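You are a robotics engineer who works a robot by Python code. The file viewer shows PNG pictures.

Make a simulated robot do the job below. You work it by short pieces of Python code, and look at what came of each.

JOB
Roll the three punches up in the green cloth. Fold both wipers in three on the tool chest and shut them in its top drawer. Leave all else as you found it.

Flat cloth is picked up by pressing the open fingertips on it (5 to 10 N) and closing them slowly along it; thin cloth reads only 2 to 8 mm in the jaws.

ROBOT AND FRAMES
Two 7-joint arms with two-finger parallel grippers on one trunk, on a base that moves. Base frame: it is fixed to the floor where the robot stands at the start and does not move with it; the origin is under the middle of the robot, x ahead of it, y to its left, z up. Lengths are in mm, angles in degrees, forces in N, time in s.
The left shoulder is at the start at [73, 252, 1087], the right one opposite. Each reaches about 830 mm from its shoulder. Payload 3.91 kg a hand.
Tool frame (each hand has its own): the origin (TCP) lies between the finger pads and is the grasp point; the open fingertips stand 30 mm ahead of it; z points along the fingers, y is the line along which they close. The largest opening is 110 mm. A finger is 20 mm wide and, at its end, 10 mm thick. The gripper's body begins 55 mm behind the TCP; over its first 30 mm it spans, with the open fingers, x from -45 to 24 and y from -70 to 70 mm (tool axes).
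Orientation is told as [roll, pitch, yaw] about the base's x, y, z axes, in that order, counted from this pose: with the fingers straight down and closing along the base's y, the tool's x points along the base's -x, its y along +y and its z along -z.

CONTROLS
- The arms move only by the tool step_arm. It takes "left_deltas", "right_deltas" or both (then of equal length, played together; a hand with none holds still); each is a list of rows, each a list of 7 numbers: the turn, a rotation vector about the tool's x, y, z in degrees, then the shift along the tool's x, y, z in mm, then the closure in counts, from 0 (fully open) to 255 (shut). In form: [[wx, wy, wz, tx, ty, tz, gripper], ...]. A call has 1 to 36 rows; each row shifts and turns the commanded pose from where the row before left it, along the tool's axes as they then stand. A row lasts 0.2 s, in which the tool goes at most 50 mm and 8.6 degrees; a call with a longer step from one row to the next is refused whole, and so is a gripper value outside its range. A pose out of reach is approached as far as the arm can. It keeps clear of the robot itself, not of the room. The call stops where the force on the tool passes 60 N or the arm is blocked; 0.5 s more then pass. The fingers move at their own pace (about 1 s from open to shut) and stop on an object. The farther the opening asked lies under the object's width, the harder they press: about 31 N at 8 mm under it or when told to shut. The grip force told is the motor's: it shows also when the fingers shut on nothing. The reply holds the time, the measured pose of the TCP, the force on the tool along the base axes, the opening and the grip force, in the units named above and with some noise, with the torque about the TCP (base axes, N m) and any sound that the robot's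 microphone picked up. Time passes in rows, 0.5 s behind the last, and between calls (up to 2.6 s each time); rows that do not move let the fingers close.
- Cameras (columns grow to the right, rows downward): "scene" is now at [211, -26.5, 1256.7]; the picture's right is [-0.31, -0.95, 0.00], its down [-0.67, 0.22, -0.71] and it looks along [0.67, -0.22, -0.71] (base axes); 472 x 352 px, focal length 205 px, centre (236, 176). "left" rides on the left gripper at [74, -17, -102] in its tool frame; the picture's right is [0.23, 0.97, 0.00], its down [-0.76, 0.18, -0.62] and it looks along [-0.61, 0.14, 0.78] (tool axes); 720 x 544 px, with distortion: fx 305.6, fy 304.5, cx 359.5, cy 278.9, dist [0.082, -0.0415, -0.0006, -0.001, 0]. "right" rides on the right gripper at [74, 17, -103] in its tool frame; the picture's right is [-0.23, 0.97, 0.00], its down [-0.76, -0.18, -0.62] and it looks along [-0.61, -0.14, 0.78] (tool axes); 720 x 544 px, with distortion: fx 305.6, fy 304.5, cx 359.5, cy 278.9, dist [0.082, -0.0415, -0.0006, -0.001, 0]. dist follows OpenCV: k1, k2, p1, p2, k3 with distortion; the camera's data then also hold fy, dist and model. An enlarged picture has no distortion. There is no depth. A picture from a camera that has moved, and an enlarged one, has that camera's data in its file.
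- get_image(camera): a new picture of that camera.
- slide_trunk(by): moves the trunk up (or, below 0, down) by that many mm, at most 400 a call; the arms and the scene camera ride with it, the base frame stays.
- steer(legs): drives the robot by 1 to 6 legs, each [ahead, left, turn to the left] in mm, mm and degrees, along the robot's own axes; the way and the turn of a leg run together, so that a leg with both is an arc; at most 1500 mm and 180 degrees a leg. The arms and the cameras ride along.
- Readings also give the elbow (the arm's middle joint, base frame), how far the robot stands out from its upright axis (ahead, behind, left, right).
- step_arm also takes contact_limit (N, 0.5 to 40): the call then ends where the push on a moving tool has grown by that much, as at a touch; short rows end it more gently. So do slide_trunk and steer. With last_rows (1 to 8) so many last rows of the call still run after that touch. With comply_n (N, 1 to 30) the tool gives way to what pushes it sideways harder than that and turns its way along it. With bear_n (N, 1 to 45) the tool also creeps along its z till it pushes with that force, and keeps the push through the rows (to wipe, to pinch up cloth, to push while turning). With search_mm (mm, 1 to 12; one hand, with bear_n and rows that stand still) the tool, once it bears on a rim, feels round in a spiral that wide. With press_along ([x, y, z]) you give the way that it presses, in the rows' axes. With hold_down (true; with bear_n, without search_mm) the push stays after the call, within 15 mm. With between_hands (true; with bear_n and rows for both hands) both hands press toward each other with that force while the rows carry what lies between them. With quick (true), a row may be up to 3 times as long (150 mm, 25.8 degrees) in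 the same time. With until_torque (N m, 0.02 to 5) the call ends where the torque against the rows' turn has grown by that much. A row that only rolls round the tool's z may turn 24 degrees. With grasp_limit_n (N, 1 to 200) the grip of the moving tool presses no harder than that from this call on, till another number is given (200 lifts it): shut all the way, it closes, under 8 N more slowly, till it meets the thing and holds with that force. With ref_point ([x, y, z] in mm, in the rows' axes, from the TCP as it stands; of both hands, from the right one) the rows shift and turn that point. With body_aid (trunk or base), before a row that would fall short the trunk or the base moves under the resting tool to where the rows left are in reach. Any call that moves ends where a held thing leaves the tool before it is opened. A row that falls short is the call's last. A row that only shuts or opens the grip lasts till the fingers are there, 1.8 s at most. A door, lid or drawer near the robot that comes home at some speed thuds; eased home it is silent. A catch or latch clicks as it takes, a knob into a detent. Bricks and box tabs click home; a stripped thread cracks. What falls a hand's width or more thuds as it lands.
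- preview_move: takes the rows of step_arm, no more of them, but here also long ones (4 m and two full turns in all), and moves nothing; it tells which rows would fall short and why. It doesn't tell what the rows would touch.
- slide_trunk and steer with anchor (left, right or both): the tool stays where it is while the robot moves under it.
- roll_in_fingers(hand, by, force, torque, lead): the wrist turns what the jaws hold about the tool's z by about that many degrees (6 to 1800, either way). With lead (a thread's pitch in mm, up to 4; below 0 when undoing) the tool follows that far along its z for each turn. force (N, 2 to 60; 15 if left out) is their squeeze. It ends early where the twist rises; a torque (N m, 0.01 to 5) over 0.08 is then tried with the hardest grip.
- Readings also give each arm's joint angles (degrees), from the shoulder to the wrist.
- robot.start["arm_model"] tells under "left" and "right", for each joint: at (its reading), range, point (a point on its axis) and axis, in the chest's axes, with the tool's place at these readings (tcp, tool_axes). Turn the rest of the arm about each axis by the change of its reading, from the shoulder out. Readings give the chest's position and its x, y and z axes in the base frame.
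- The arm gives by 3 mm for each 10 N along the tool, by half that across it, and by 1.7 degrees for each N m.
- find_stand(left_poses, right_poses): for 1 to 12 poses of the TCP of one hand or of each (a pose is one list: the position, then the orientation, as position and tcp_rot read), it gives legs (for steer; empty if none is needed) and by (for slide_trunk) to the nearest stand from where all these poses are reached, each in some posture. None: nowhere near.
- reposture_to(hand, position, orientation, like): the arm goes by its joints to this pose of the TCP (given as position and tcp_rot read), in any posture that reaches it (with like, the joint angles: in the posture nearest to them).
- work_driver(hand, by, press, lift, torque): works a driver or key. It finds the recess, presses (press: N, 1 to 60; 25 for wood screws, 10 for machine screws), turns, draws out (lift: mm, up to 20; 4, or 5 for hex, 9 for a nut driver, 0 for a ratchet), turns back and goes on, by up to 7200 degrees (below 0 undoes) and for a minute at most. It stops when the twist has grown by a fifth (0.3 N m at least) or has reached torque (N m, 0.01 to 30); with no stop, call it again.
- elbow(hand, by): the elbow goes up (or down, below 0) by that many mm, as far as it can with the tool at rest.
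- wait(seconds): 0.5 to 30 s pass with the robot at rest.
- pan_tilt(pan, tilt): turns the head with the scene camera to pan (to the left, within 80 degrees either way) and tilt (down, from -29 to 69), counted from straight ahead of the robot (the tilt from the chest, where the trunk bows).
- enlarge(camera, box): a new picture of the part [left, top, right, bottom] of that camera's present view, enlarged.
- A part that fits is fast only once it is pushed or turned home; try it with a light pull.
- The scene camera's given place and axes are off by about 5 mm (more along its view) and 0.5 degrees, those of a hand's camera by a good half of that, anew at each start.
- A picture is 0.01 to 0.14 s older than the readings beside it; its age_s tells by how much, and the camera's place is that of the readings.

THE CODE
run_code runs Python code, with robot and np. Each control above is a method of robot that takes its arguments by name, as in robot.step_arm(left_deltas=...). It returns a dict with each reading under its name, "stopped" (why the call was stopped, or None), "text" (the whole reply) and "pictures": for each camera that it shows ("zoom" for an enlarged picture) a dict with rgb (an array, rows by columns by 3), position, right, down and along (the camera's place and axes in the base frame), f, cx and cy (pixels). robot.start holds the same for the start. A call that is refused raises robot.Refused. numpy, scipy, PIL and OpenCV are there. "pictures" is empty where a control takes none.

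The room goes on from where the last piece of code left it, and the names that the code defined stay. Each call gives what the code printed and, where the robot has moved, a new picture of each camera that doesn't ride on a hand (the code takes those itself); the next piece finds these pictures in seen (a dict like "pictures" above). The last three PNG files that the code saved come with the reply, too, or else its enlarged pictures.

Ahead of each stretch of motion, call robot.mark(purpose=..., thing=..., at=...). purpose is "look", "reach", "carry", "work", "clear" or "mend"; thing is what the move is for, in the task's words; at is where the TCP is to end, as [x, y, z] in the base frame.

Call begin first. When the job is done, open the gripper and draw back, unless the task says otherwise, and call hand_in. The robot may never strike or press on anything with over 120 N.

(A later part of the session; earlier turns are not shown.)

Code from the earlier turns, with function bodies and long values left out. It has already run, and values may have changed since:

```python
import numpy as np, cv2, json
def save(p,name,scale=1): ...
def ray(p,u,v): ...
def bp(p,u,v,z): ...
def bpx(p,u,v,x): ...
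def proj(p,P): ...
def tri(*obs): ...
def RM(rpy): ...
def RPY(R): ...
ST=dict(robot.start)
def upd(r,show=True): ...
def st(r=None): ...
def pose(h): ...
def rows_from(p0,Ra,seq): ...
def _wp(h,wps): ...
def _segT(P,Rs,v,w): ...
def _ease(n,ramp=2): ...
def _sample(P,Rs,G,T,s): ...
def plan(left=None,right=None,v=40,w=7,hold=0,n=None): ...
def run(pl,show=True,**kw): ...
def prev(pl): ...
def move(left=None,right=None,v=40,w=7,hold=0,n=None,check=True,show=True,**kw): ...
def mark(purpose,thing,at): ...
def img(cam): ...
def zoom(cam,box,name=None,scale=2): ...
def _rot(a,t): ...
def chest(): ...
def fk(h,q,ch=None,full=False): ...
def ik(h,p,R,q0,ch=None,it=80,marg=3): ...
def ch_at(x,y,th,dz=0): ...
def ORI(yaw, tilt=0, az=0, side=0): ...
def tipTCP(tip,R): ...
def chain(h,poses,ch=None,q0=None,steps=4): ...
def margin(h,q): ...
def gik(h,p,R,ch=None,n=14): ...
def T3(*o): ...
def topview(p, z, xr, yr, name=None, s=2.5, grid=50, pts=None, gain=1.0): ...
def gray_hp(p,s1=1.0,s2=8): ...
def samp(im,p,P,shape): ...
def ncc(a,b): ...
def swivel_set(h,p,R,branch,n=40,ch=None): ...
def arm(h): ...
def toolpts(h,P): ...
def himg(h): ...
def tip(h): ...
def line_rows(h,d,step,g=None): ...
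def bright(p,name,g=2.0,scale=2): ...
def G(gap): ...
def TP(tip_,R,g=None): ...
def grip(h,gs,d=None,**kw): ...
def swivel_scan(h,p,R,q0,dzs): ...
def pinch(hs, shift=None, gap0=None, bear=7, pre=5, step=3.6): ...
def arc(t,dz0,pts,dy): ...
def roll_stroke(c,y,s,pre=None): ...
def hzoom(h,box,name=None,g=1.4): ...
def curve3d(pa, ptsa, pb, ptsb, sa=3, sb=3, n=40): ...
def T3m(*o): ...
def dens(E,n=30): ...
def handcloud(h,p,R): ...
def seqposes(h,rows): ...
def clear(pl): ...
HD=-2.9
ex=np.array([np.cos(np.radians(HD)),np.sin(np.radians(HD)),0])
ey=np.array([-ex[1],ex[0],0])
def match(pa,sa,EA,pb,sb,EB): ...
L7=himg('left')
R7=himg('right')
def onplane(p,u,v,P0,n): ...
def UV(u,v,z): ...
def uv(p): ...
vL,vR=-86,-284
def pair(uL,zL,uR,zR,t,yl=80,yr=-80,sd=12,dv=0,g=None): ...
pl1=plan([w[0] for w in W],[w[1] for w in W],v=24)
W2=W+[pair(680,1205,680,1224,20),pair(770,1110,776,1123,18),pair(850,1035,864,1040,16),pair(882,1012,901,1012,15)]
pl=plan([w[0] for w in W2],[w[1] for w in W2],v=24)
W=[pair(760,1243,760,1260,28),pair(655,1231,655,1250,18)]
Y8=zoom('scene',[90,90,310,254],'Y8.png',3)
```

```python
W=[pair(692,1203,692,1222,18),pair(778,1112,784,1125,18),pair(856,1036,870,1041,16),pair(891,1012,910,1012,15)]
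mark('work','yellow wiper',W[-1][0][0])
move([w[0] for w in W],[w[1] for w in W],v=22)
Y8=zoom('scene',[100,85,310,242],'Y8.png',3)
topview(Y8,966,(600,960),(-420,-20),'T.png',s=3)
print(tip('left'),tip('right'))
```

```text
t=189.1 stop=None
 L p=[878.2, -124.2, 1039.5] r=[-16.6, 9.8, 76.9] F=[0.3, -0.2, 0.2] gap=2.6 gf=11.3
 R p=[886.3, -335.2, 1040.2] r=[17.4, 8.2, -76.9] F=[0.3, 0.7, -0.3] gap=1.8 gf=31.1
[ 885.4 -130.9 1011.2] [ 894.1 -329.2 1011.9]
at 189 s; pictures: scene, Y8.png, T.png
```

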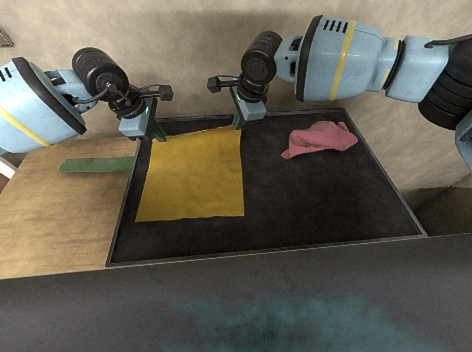

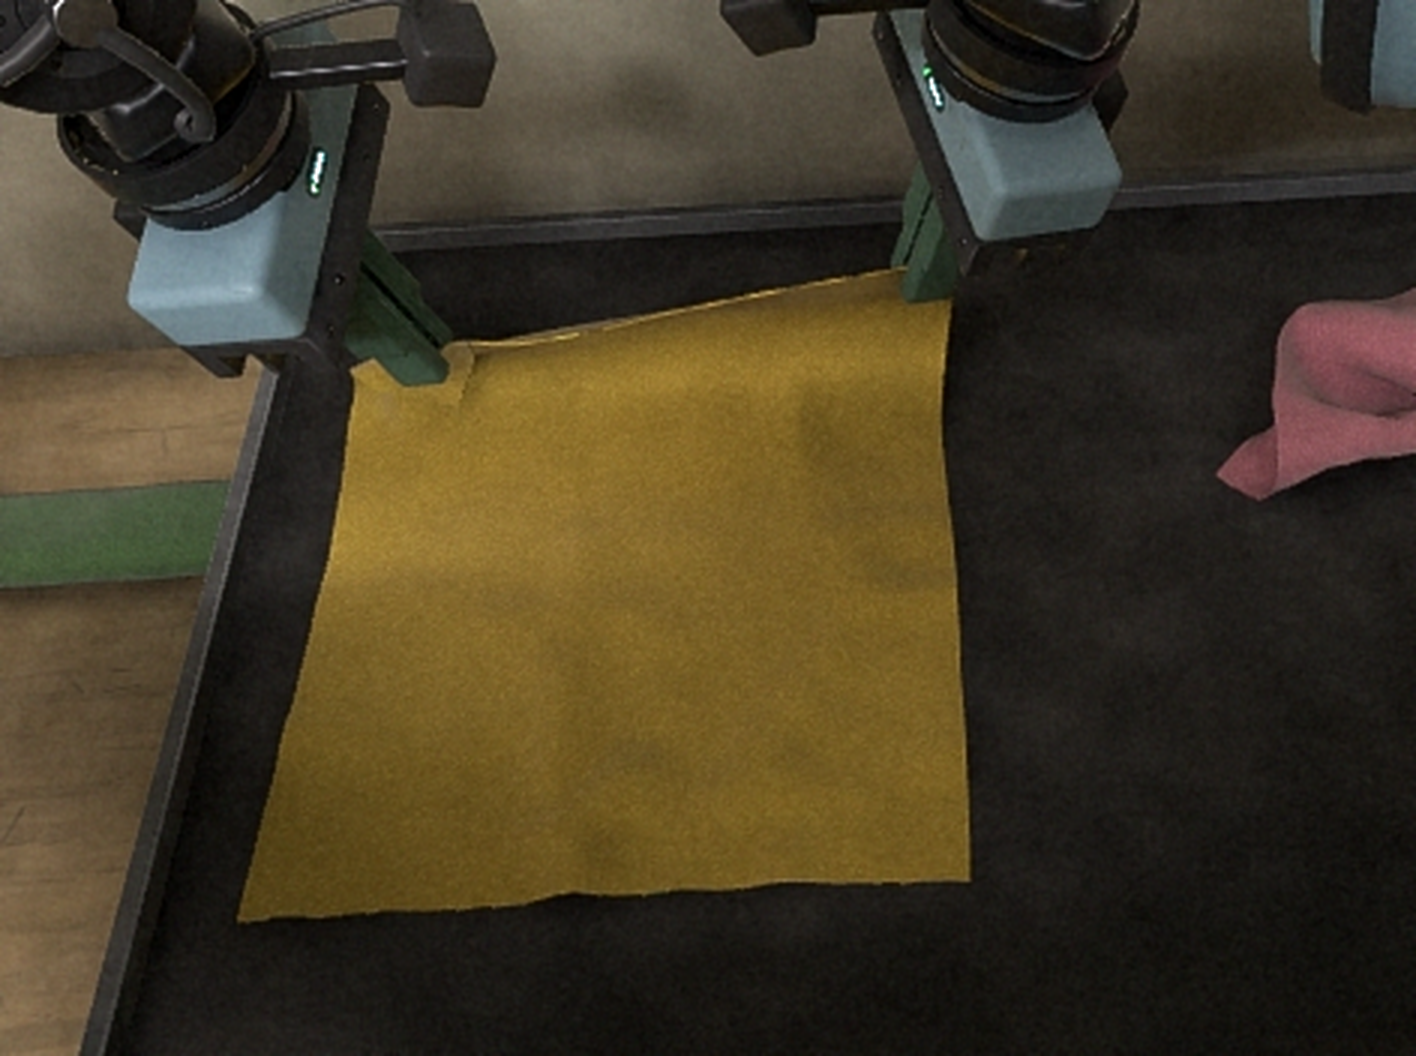

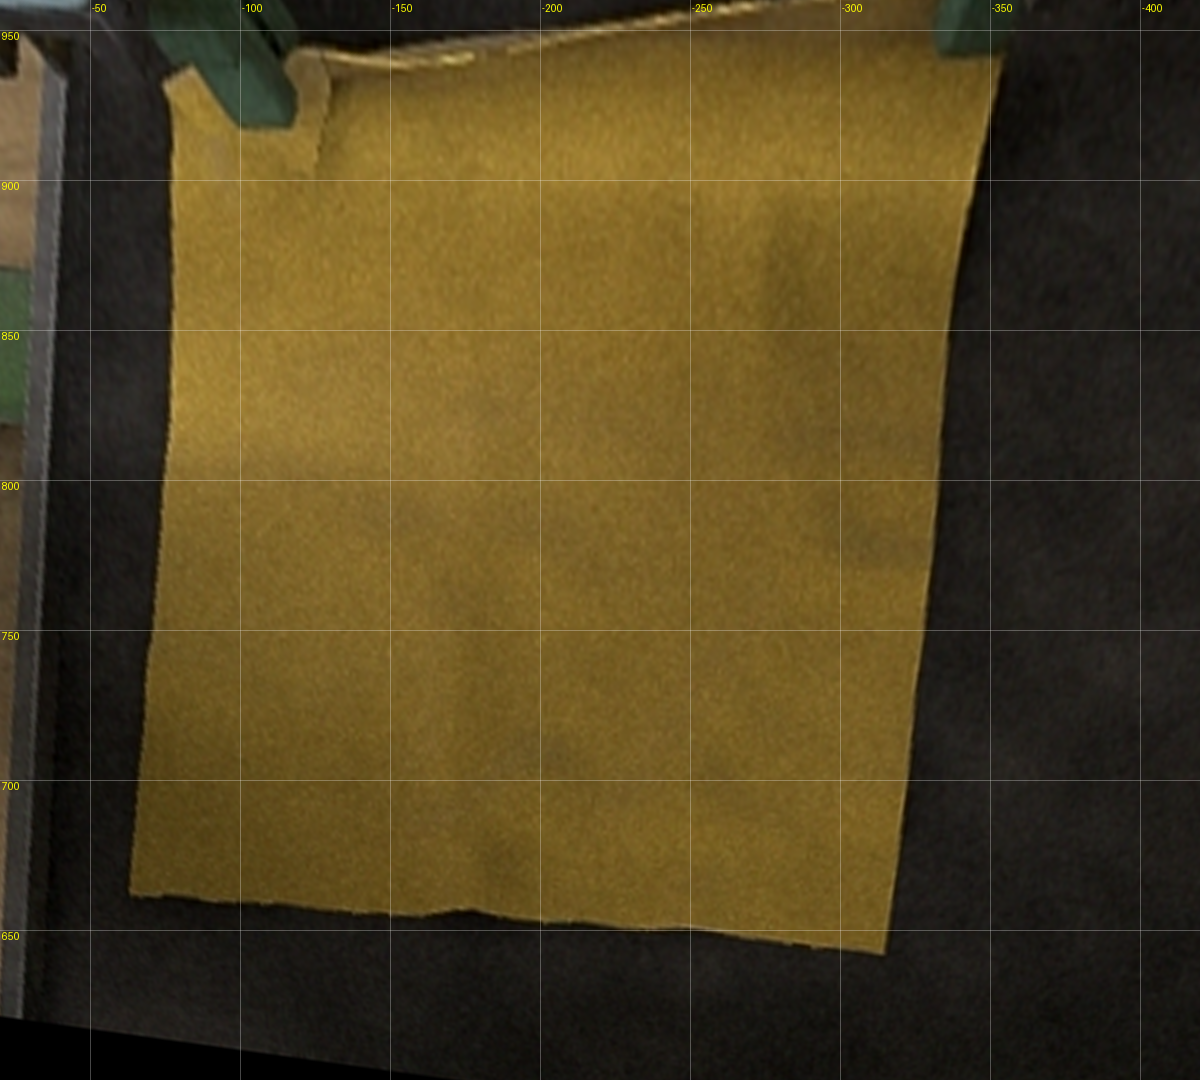

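```python
R7=himg('right');bright(R7,'R7.png',1.2)
L7=himg('left');bright(L7,'L7.png',1.1)
```

```text
at 190 s; pictures: R7.png, L7.png
```

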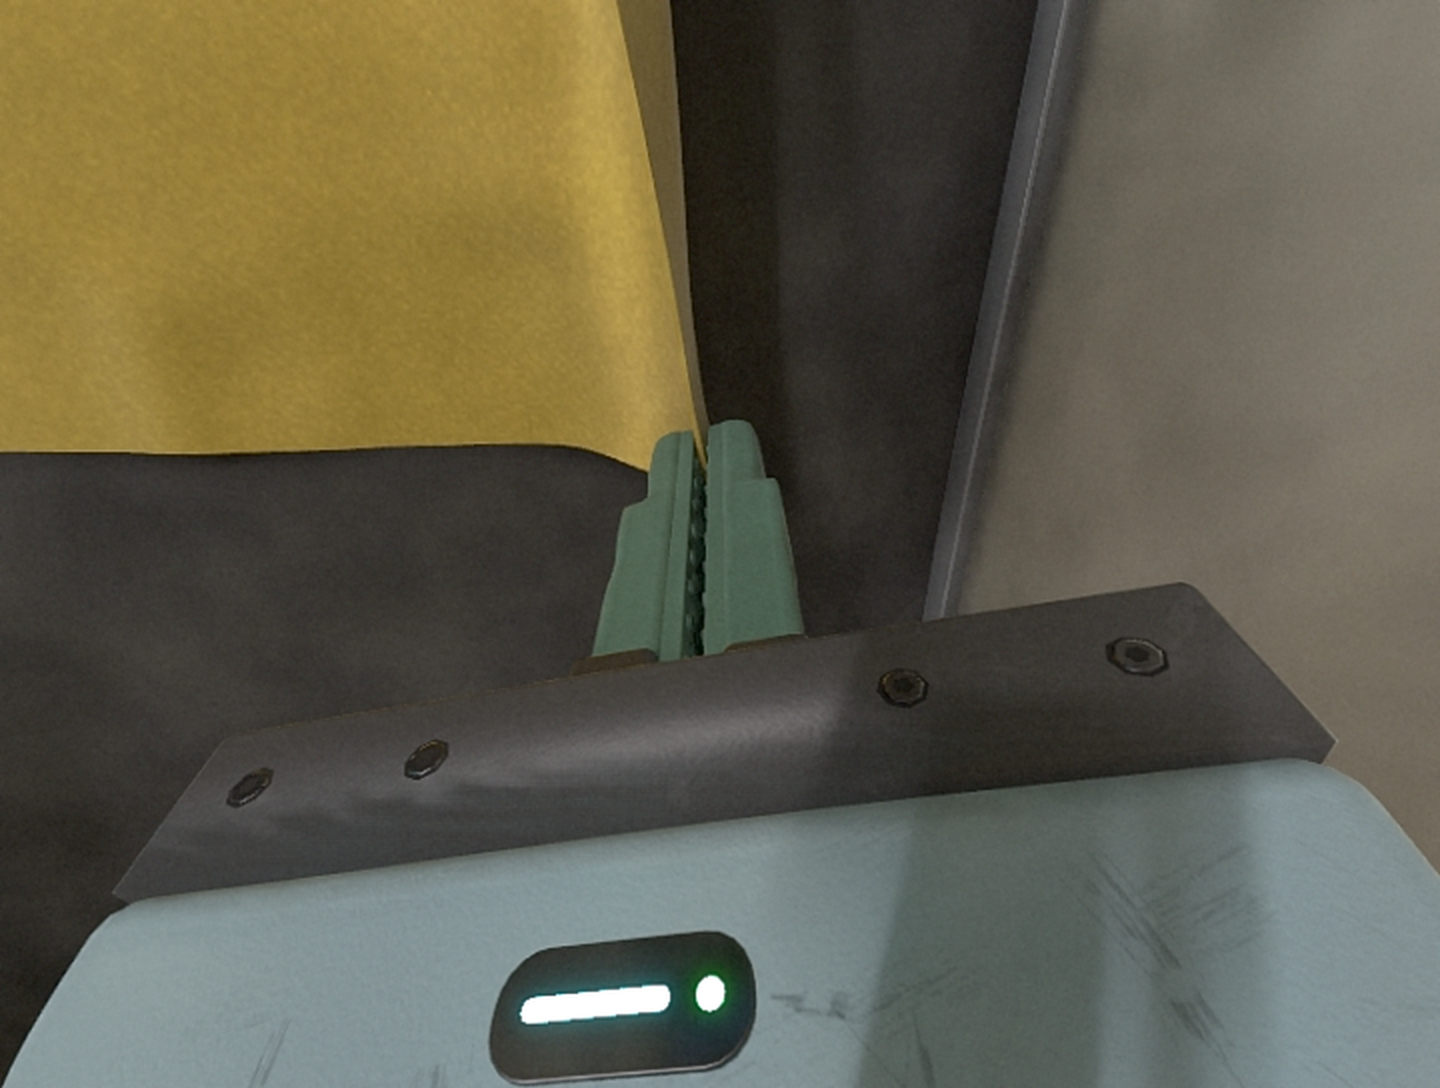

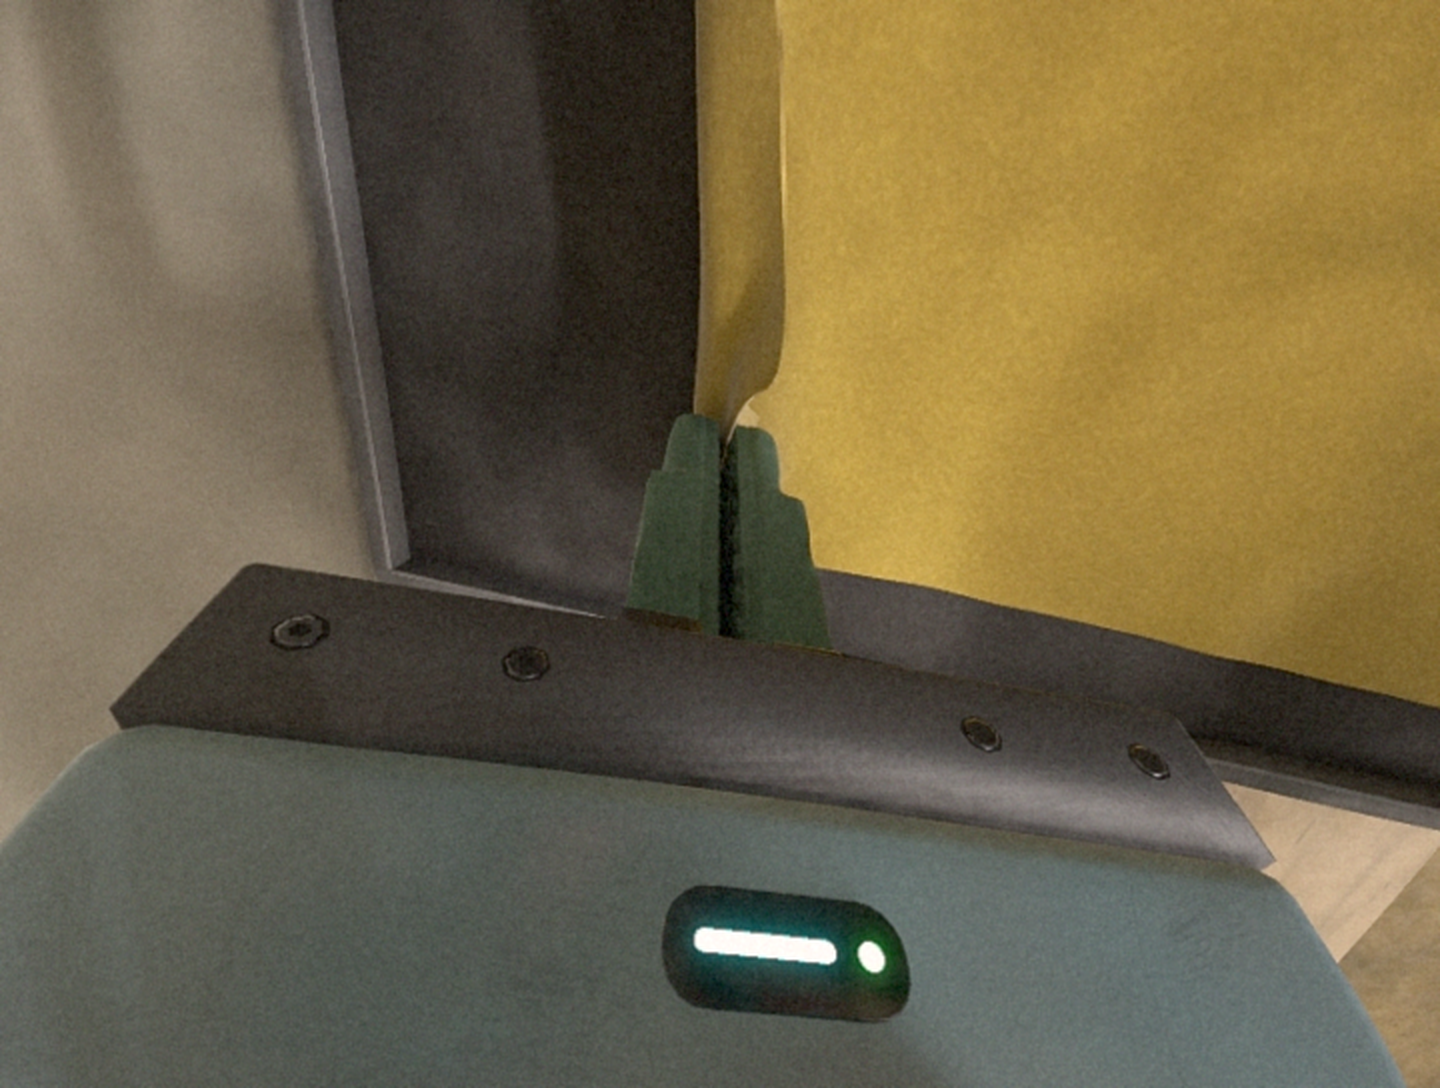

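```python
def frame(ang,O):
    a=np.radians(ang);e1=np.array([np.cos(a),np.sin(a),0]);e2=np.array([-e1[1],e1[0],0]);return np.array(O,float),e1,e2
NL=bp(Y8,238/3,922/3,966);NR=bp(Y8,970/3,881/3,966);print(NL,NR,np.linalg.norm(NL-NR))
O,e1,e2=frame(-5.2,[NL[0],NL[1],0])
def loc(p): p=np.array(p,float);return np.array([(p-O)@e1,(p-O)@e2,p[2]]).round(1)
print('NR',loc(NR),'tips',loc(tip('left')),loc(tip('right')))
E=[(0,452),(100,453),(200,455),(300,452),(400,448),(500,444),(560,445),(600,455),(650,473)]
print([loc(bp(R7,u/2,v/2,966)) for u,v in E])
v0=np.mean([loc(bp(R7,u/2,v/2,966))[1] for u,v in E[:4]])
print([loc(onplane(R7,u/2,v/2,O+v0*e2,e2)) for u,v in E])
E=[(1440,706),(1300,672),(1150,640),(1000,603),(930,588),(820,568)]
print([loc(bp(L7,u/2,v/2,966)) for u,v in E])
# fingertips in the scene zoom
for h in('left','right'):
    p,R=pose(h);g=ST[h+'_finger_gap']
    sy=1 if (R[:,1]@ex<0) else -1
    print(h,[(proj(Y8,p+R@np.array([sx*8,sy*(g/2+8),29]))*3).round() for sx in(1,-1)])
print([loc(bp(Y8,u/3,v/3,966)) for u,v in[(970,881),(965,750),(958,600),(948,490),(942,410),(238,922),(285,730),(330,570),(345,460)]])
```

```text
[661.3 -64.  966. ] [ 641.5 -315.   966. ] 251.73091075872657
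NR [   3.1 -251.7  966. ] tips [ 229.3  -46.3 1011.2] [ 255.9 -243.  1011.9]
[array([  92.8, -249.2,  966. ]), array([ 112.8, -250.2,  966. ]), array([ 133.3, -251.3,  966. ]), array([ 155.5, -251.1,  966. ]), array([ 179.6, -250.5,  966. ]), array([ 205.9, -249.8,  966. ]), array([ 222.9, -250.5,  966. ]), array([ 234.6, -254. ,  966. ]), array([ 250.2, -260.4,  966. ])]
[array([  89.6, -250.4,  961.1]), array([ 112.3, -250.4,  965. ]), array([ 134.8, -250.4,  969.2]), array([ 156.3, -250.4,  968.3]), array([ 179.6, -250.4,  966.1]), array([ 205.8, -250.4,  963.7]), array([ 222.8, -250.4,  966.3]), array([ 233.5, -250.4,  978.1]), array([ 244.8, -250.4,  996.7])]
[array([ 23. ,  -5.3, 966. ]), array([ 60.1,  -5.6, 966. ]), array([ 99.5,  -4.7, 966. ]), array([142.6,  -5.4, 966. ]), array([164. ,  -4.9, 966. ]), array([199.5,  -2.9, 966. ])]
left [array([454., 371.]), array([419., 373.])]
right [array([901., 312.]), array([935., 308.])]
[array([   3.1, -251.7,  966. ]), array([  55.8, -253.6,  966. ]), array([ 125.3, -255.6,  966. ]), array([ 183.8, -255.2,  966. ]), array([ 231.1, -255.4,  966. ]), array([  0.,   0., 966.]), array([ 76.8,   0.9, 966. ]), array([152.8,  -0.6, 966. ]), array([213.6,   5.1, 966. ])]
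at 190 s; pictures: none, as the robot has not moved
```

```python
def SV(s,v,z): return O+s*e1+v*e2+np.array([0,0,z])
AZ=-5.2
L=[TP(SV(208,-46.5,1012),ORI(76,14,AZ,-12)),TP(SV(180,-46.5,998),ORI(66,12,AZ,-10)),TP(SV(160,-46.5,978),ORI(55,10,AZ,-7))]
Rr=[TP(SV(215,-243,1022),ORI(-83,22,AZ,12)),TP(SV(160,-243,1010),ORI(-84,32,AZ,10)),TP(SV(121,-241.5,984),ORI(-85,38,AZ,8))]
pl=plan(L,Rr,v=16);clear(pl)
mark('work','yellow wiper',Rr[-1][0])
move(L,Rr,v=16)
Y8=zoom('scene',[100,85,310,242],'Y8.png',3)
topview(Y8,970,(600,960),(-420,-20),'T.png',s=3)
L7=himg('left');bright(L7,'L7.png',1.1)
print(loc(tip('left')),loc(tip('right')))
```

```text
clear [43, 42, 42, 43, 43, 43, 44, 45, 46, 47, 48, 48]
span [198, 198, 197, 197, 197, 197, 198, 198, 198, 199, 199, 199]
t=192.4 stop=None
 L p=[811.6, -121.7, 1007.5] r=[-12.3, 1.2, 54.6] F=[0.1, 0.0, 0.6] gap=2.6 gf=11.3
 R p=[741.7, -317.6, 1007.1] r=[38.9, -0.3, -82.7] F=[0.5, 0.2, -0.5] gap=1.8 gf=30.8
[160.2 -47.6 978.2] [ 121.5 -241.3  983.8]
at 192 s; pictures: scene, Y8.png, T.png, L7.png
```

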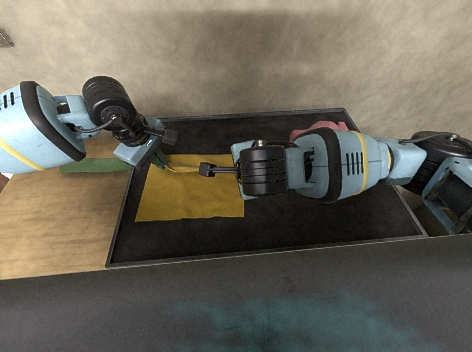

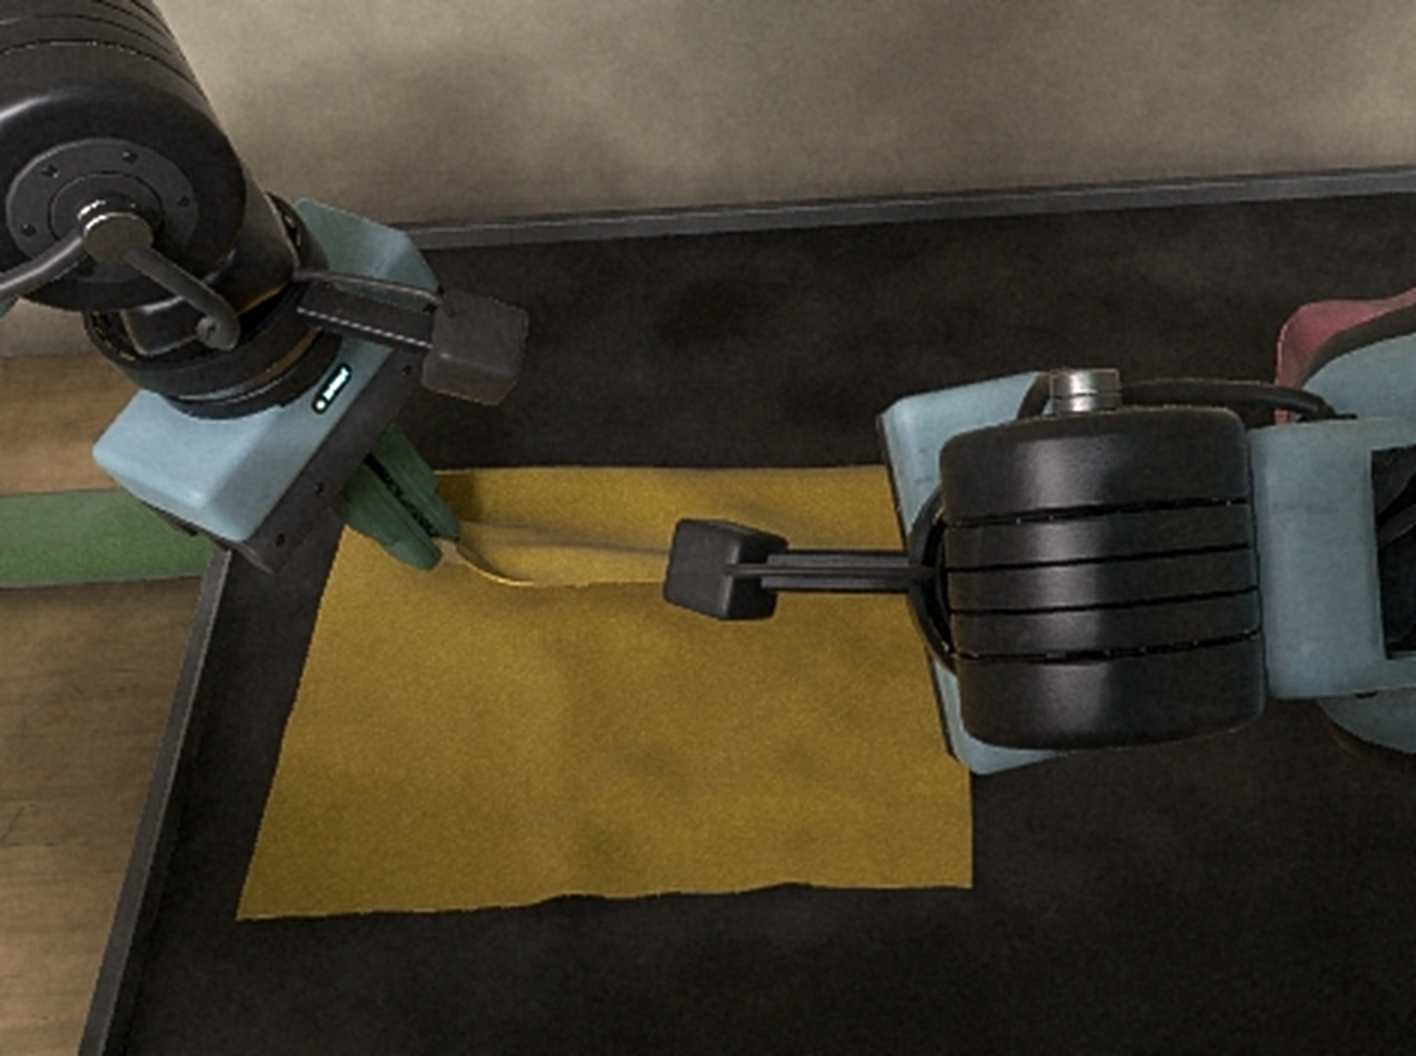

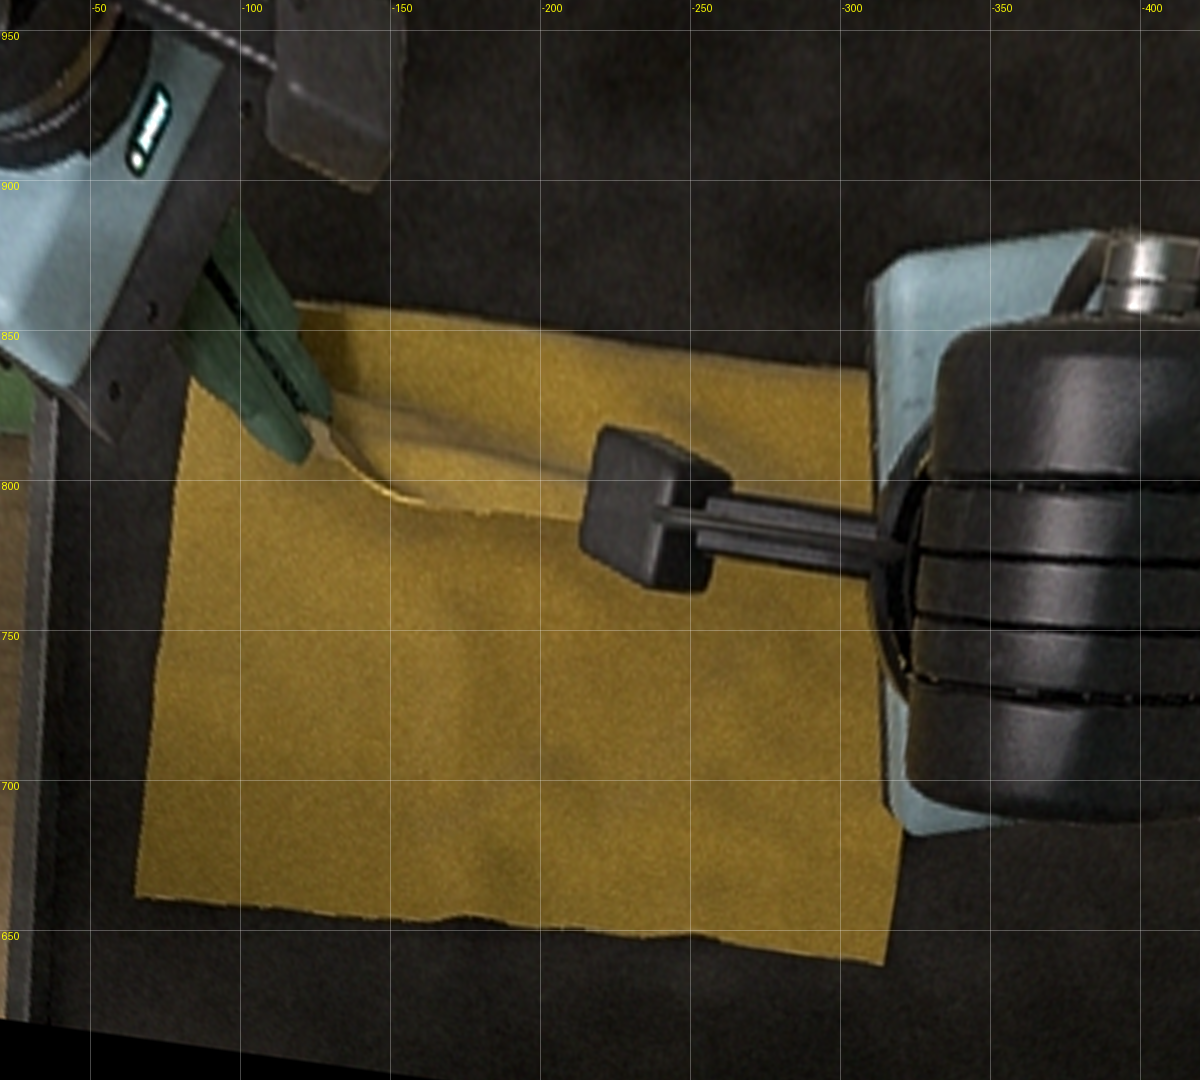

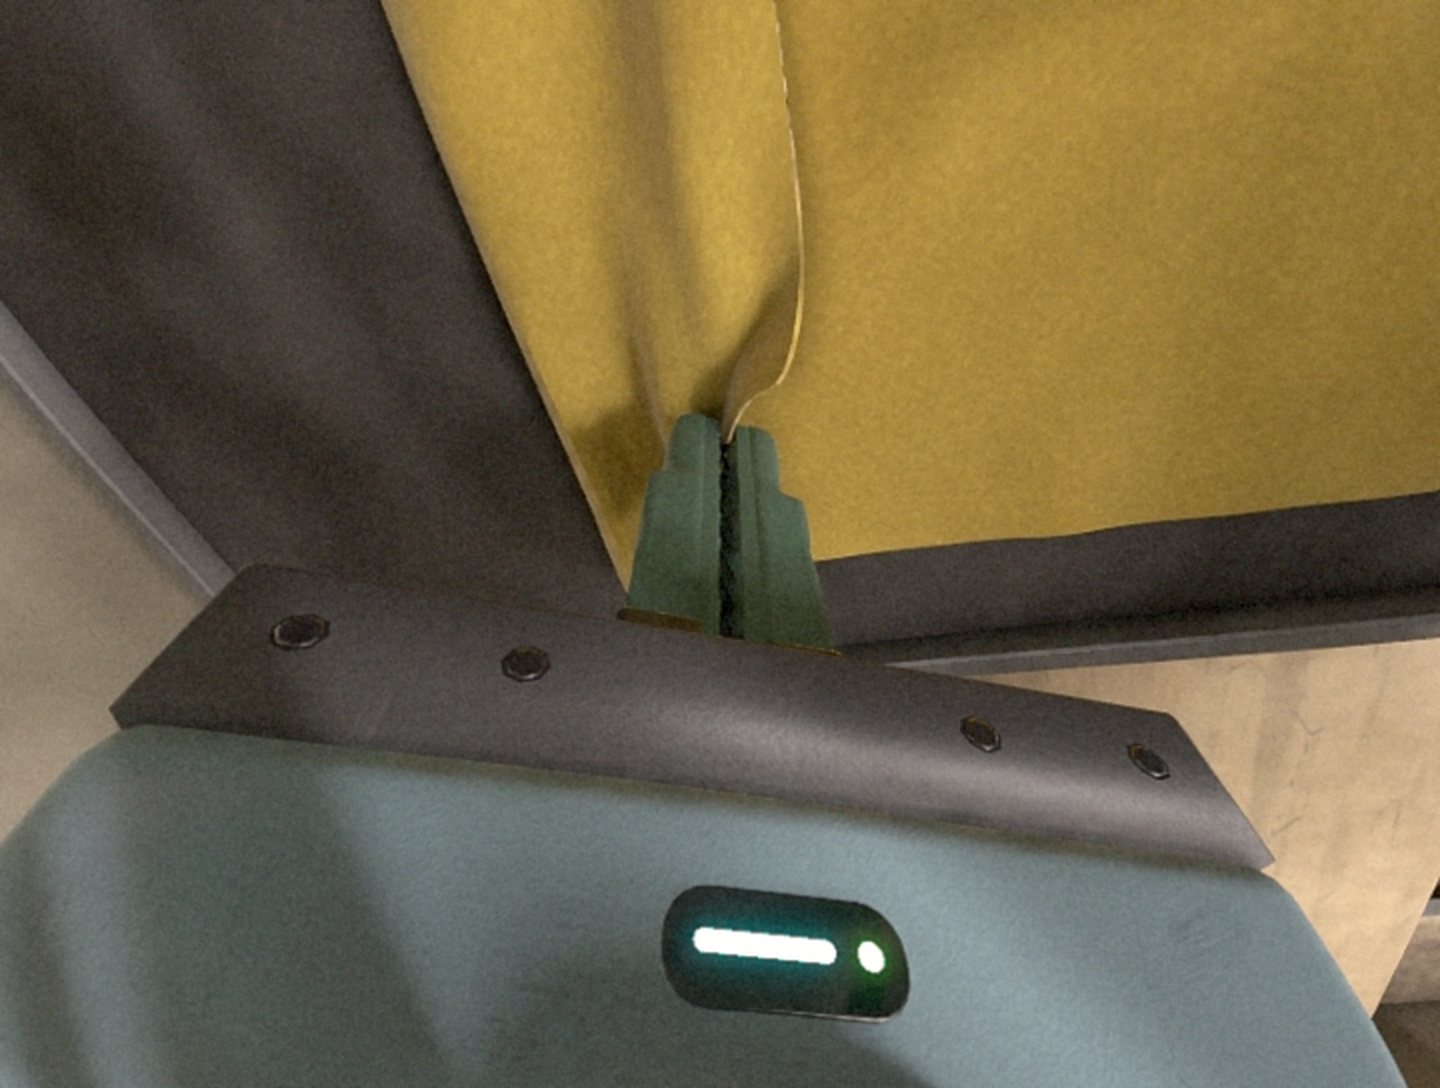

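```python
Y9=zoom('scene',[138,140,198,185],'Y9.png',3)
L8=hzoom('left',[290,130,490,281],'L8.png',1.1)
R7=himg('right');bright(R7,'R7.png',1.2)
```

```text
at 192 s; pictures: Y9.png, L8.png, R7.png
```

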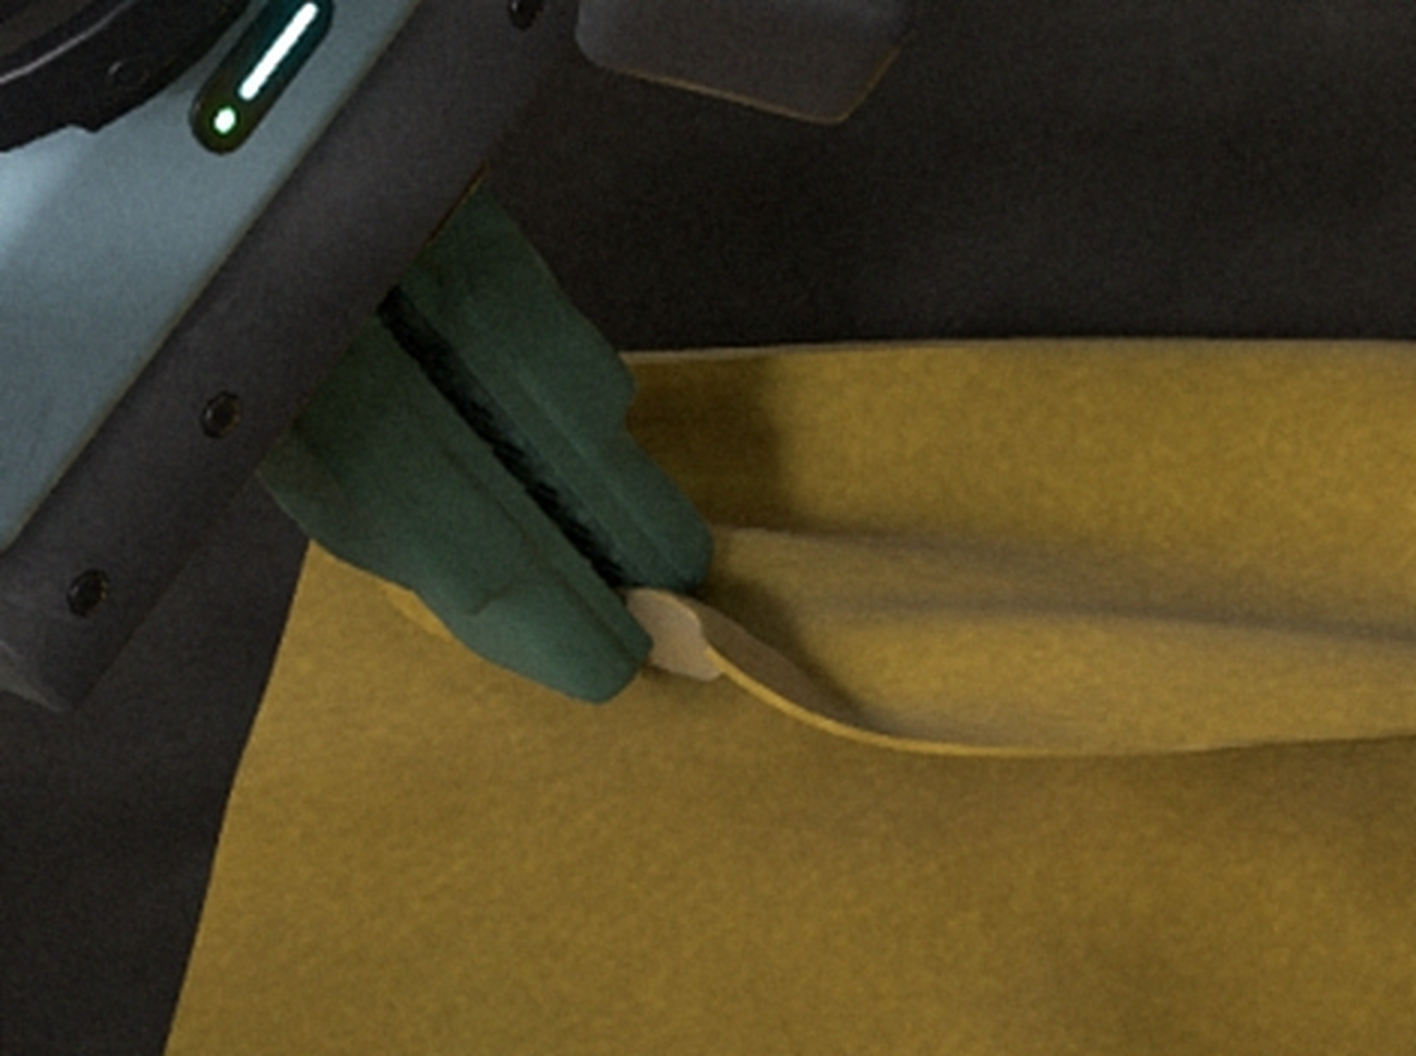

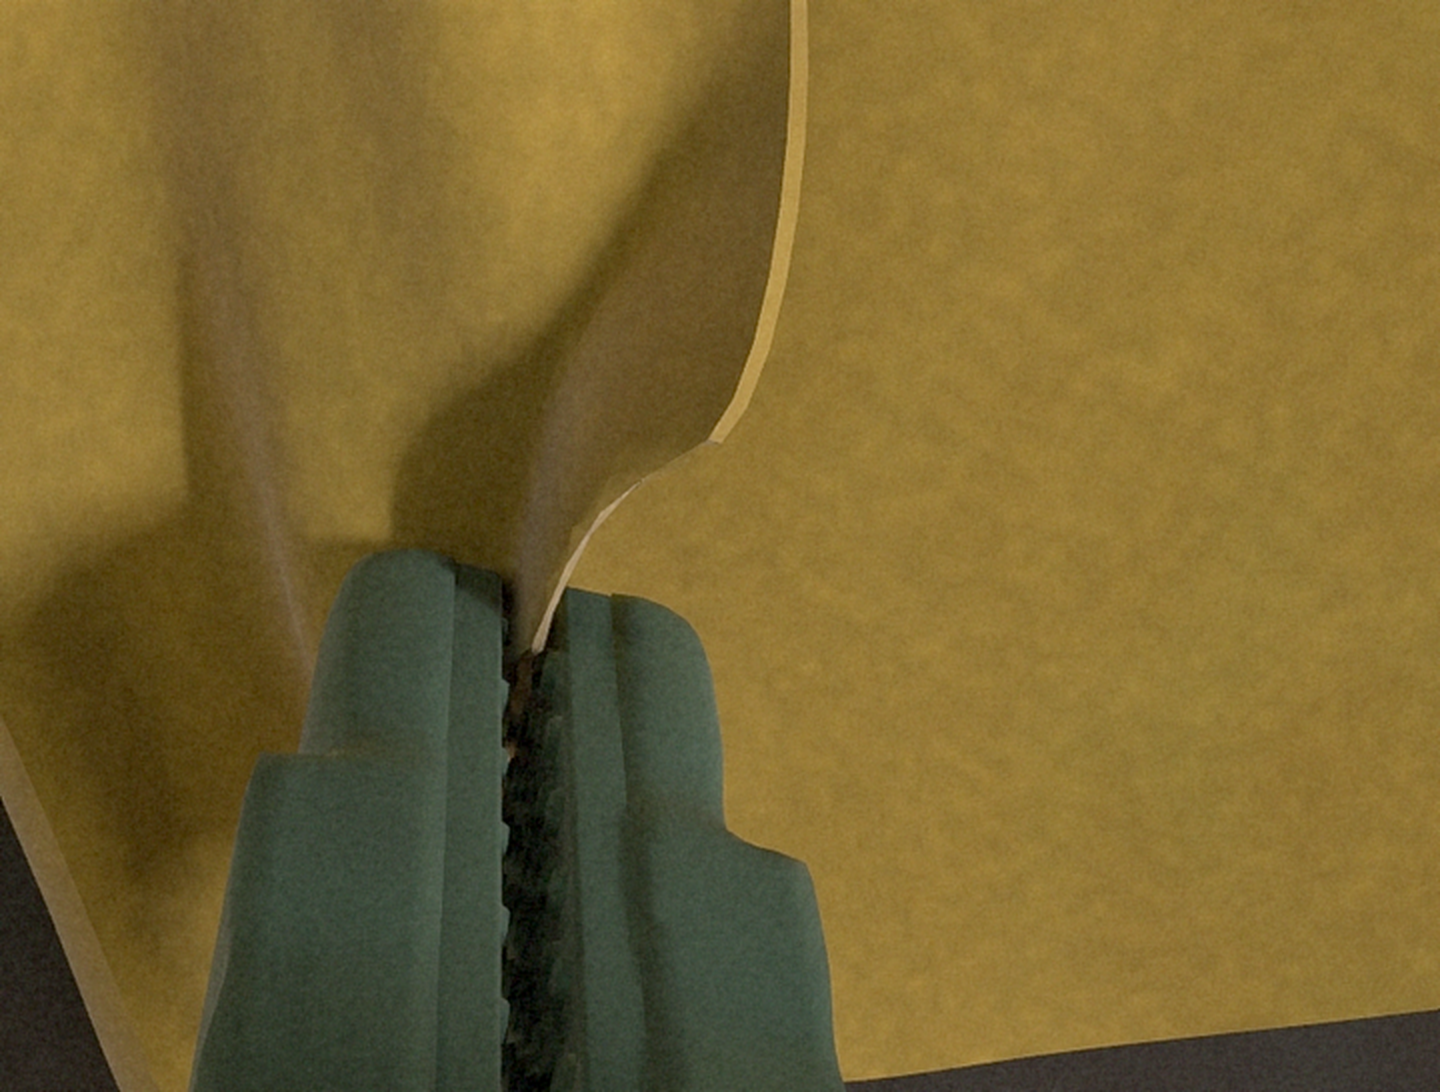

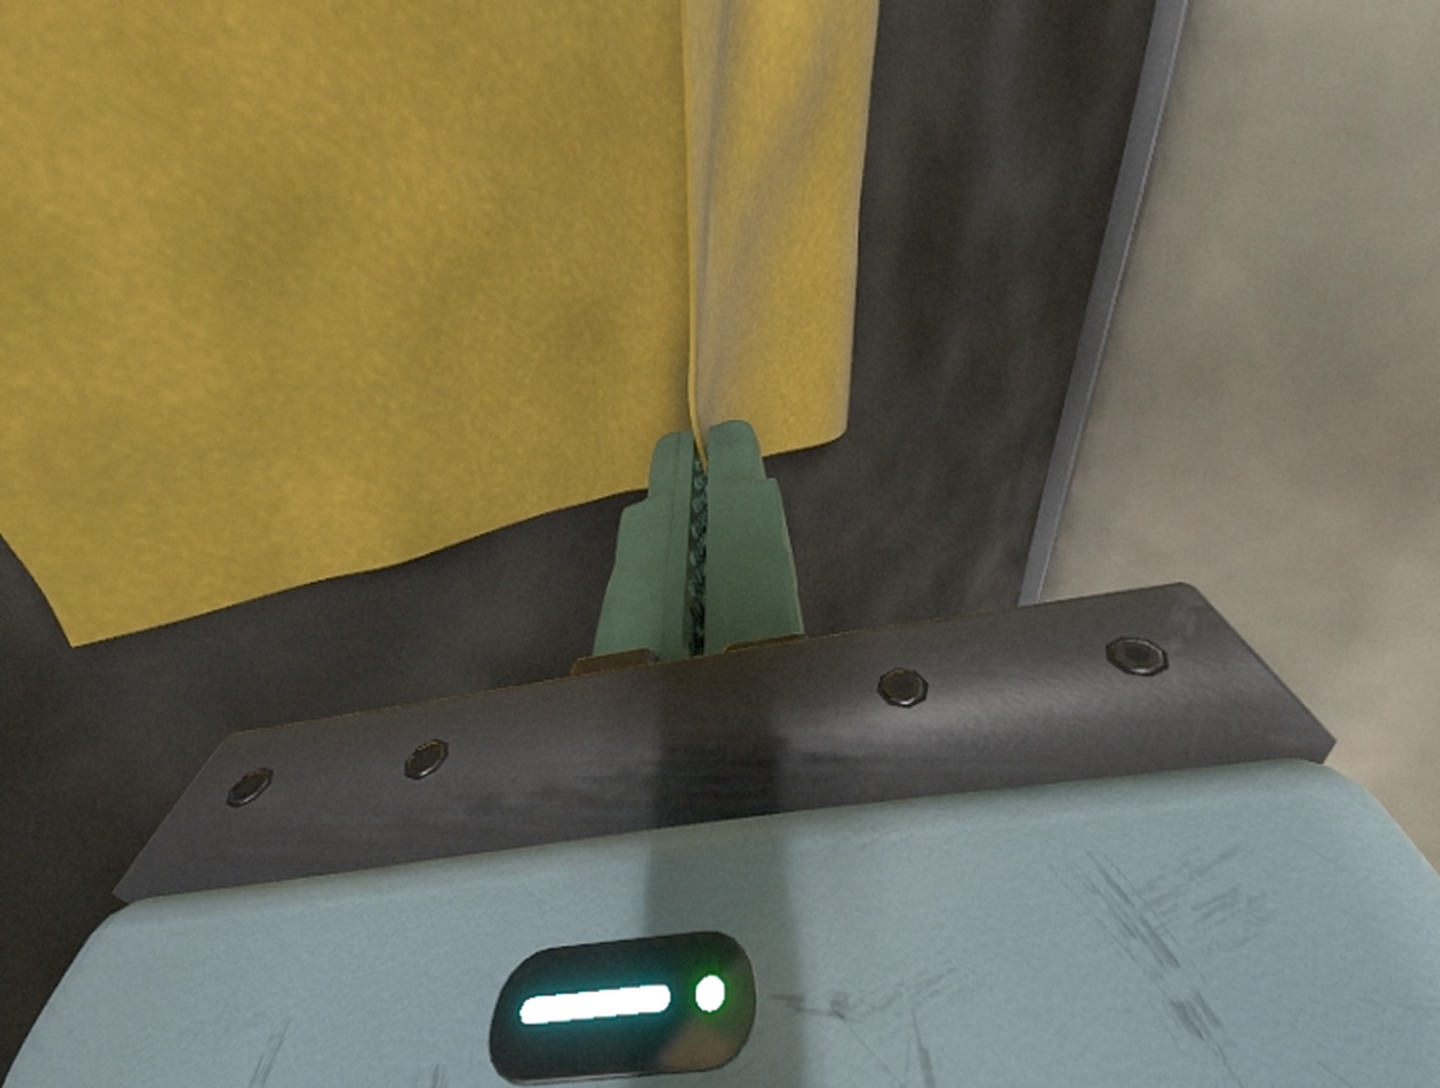

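```python
print('R hem',loc(bp(R7,73/2,648/2,966)),'fold',loc(bp(R7,845/2,432/2,968)),loc(bp(R7,878/2,0,968)),'tip',loc(tip('right')))
print('L fold',[loc(bp(L7,u/2,v/2,969)) for u,v in[(382,0),(500,295),(625,590)]],'edge',[loc(bp(L7,u/2,v/2,966)) for u,v in[(820,561),(1440,492)]],'tip',loc(tip('left')))
print('scene hem',[loc(bp(Y8,u/3,v/3,966)) for u,v in[(237,919),(971,886)]],'fold',[loc(bp(Y8,u/3,v/3,969)) for u,v in[(440,470),(600,465),(760,467),(885,464)]])
print('AB',T3m((L8,2,720,440),(Y9,3,722,672)))
match(L7,2,[(800,300),(800,220),(790,120),(776,0)],Y8,3,[(460,555),(490,574),(530,584),(600,583),(662,580)])
```

```text
R hem [   2.9 -246.2  966. ] fold [ 191.8 -255.9  968. ] [ 192.7 -150.5  968. ] tip [ 121.5 -241.3  983.8]
L fold [array([ 201.3, -148. ,  969. ]), array([204., -95., 969.]), array([206.1,  -6.5, 969. ])] edge [array([144.3,  -6.5, 966. ]), array([ 12.1,  -4.8, 966. ])] tip [160.2 -47.6 978.2]
scene hem [array([  1.6,   0.3, 966. ]), array([   1.7, -251.8,  966. ])] fold [array([203.1, -38.5, 969. ]), array([ 202.7, -106.6,  969. ]), array([ 198.3, -175.2,  969. ]), array([ 197.4, -228.7,  969. ])]
AB (array([ 795.6, -139.2,  983. ]), [1.6, 1.6])
(800, 300) [509. 579.] (array([ 786.8, -155. ,  981. ]), [0.0, 0.0])
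(800, 220) [542. 584.] (array([ 782.8, -167.9,  980.7]), [0.2, 0.2])
(790, 120) [579. 583.] (array([ 779.9, -182.7,  982.2]), [0.2, 0.2])
(776, 0) [619. 582.] (array([ 777.4, -198. ,  983.3]), [0.0, 0.0])
at 192 s; pictures: none, as the robot has not moved
```

```python
RRt=ORI(-85,40,AZ,8)
L=[TP(SV(145,-47,997),ORI(53,22,138))]
Rr=[TP(SV(115,-241.5,979),RRt)]
pl=plan(L,Rr,v=14);clear(pl)
mark('work','yellow wiper',Rr[-1][0])
move(L,Rr,v=14)
z=RRt[:,2]
mark('clear','yellow wiper',SV(70,-250,1060))
Rr=[TP(SV(115,-241.5,980.5),RRt,G(14)),TP(SV(115,-241.5,980.5)-28*z,RRt,G(16)),TP(SV(45,-245,1030),ORI(-62,14,AZ,4),G(28))]
pl=plan(None,Rr,v=16);clear(pl)
grip('right',[G(14)],d=[0,0,1.5])
move(None,Rr[1:],v=18)
Y9=zoom('scene',[125,125,215,192],'Y9.png',3)
L8=hzoom('left',[240,90,520,301],'L8.png',1.1)
```

```text
clear [47, 48, 54, 62, 64, 62, 62]
span [198, 197, 197, 197, 197, 198, 198]
t=194.3 stop=None
 L p=[810.3, -131.9, 1025.5] r=[22.0, -2.0, 52.2] F=[0.1, 0.0, 0.2] gap=2.6 gf=10.7
 R p=[734.3, -316.8, 1002.1] r=[40.4, -0.7, -82.2] F=[0.1, 0.3, -0.1] gap=1.8 gf=30.1
clear [61, 64, 73, 72, 70, 69, 69, 69, 69]
span [197, 199, 204, 207, 212, 216, 220, 223, 224]
t=195.0 stop=None
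 L p=[810.3, -132.0, 1025.4] r=[22.0, -2.0, 52.2] F=[0.1, -0.1, 0.3] gap=2.6 gf=11.0
 R p=[734.3, -316.8, 1003.0] r=[40.4, -0.7, -82.2] F=[0.1, 0.0, -0.1] gap=13.8 gf=0.0
t=197.4 stop=None
 L p=[810.1, -131.9, 1025.3] r=[22.0, -2.0, 52.2] F=[0.3, 0.1, 0.2] gap=2.6 gf=11.4
 R p=[676.0, -314.3, 1059.5] r=[14.3, -4.1, -61.9] F=[0.4, -0.1, 0.0] gap=28.6 gf=0.1
at 197 s; pictures: scene, Y9.png, L8.png
```

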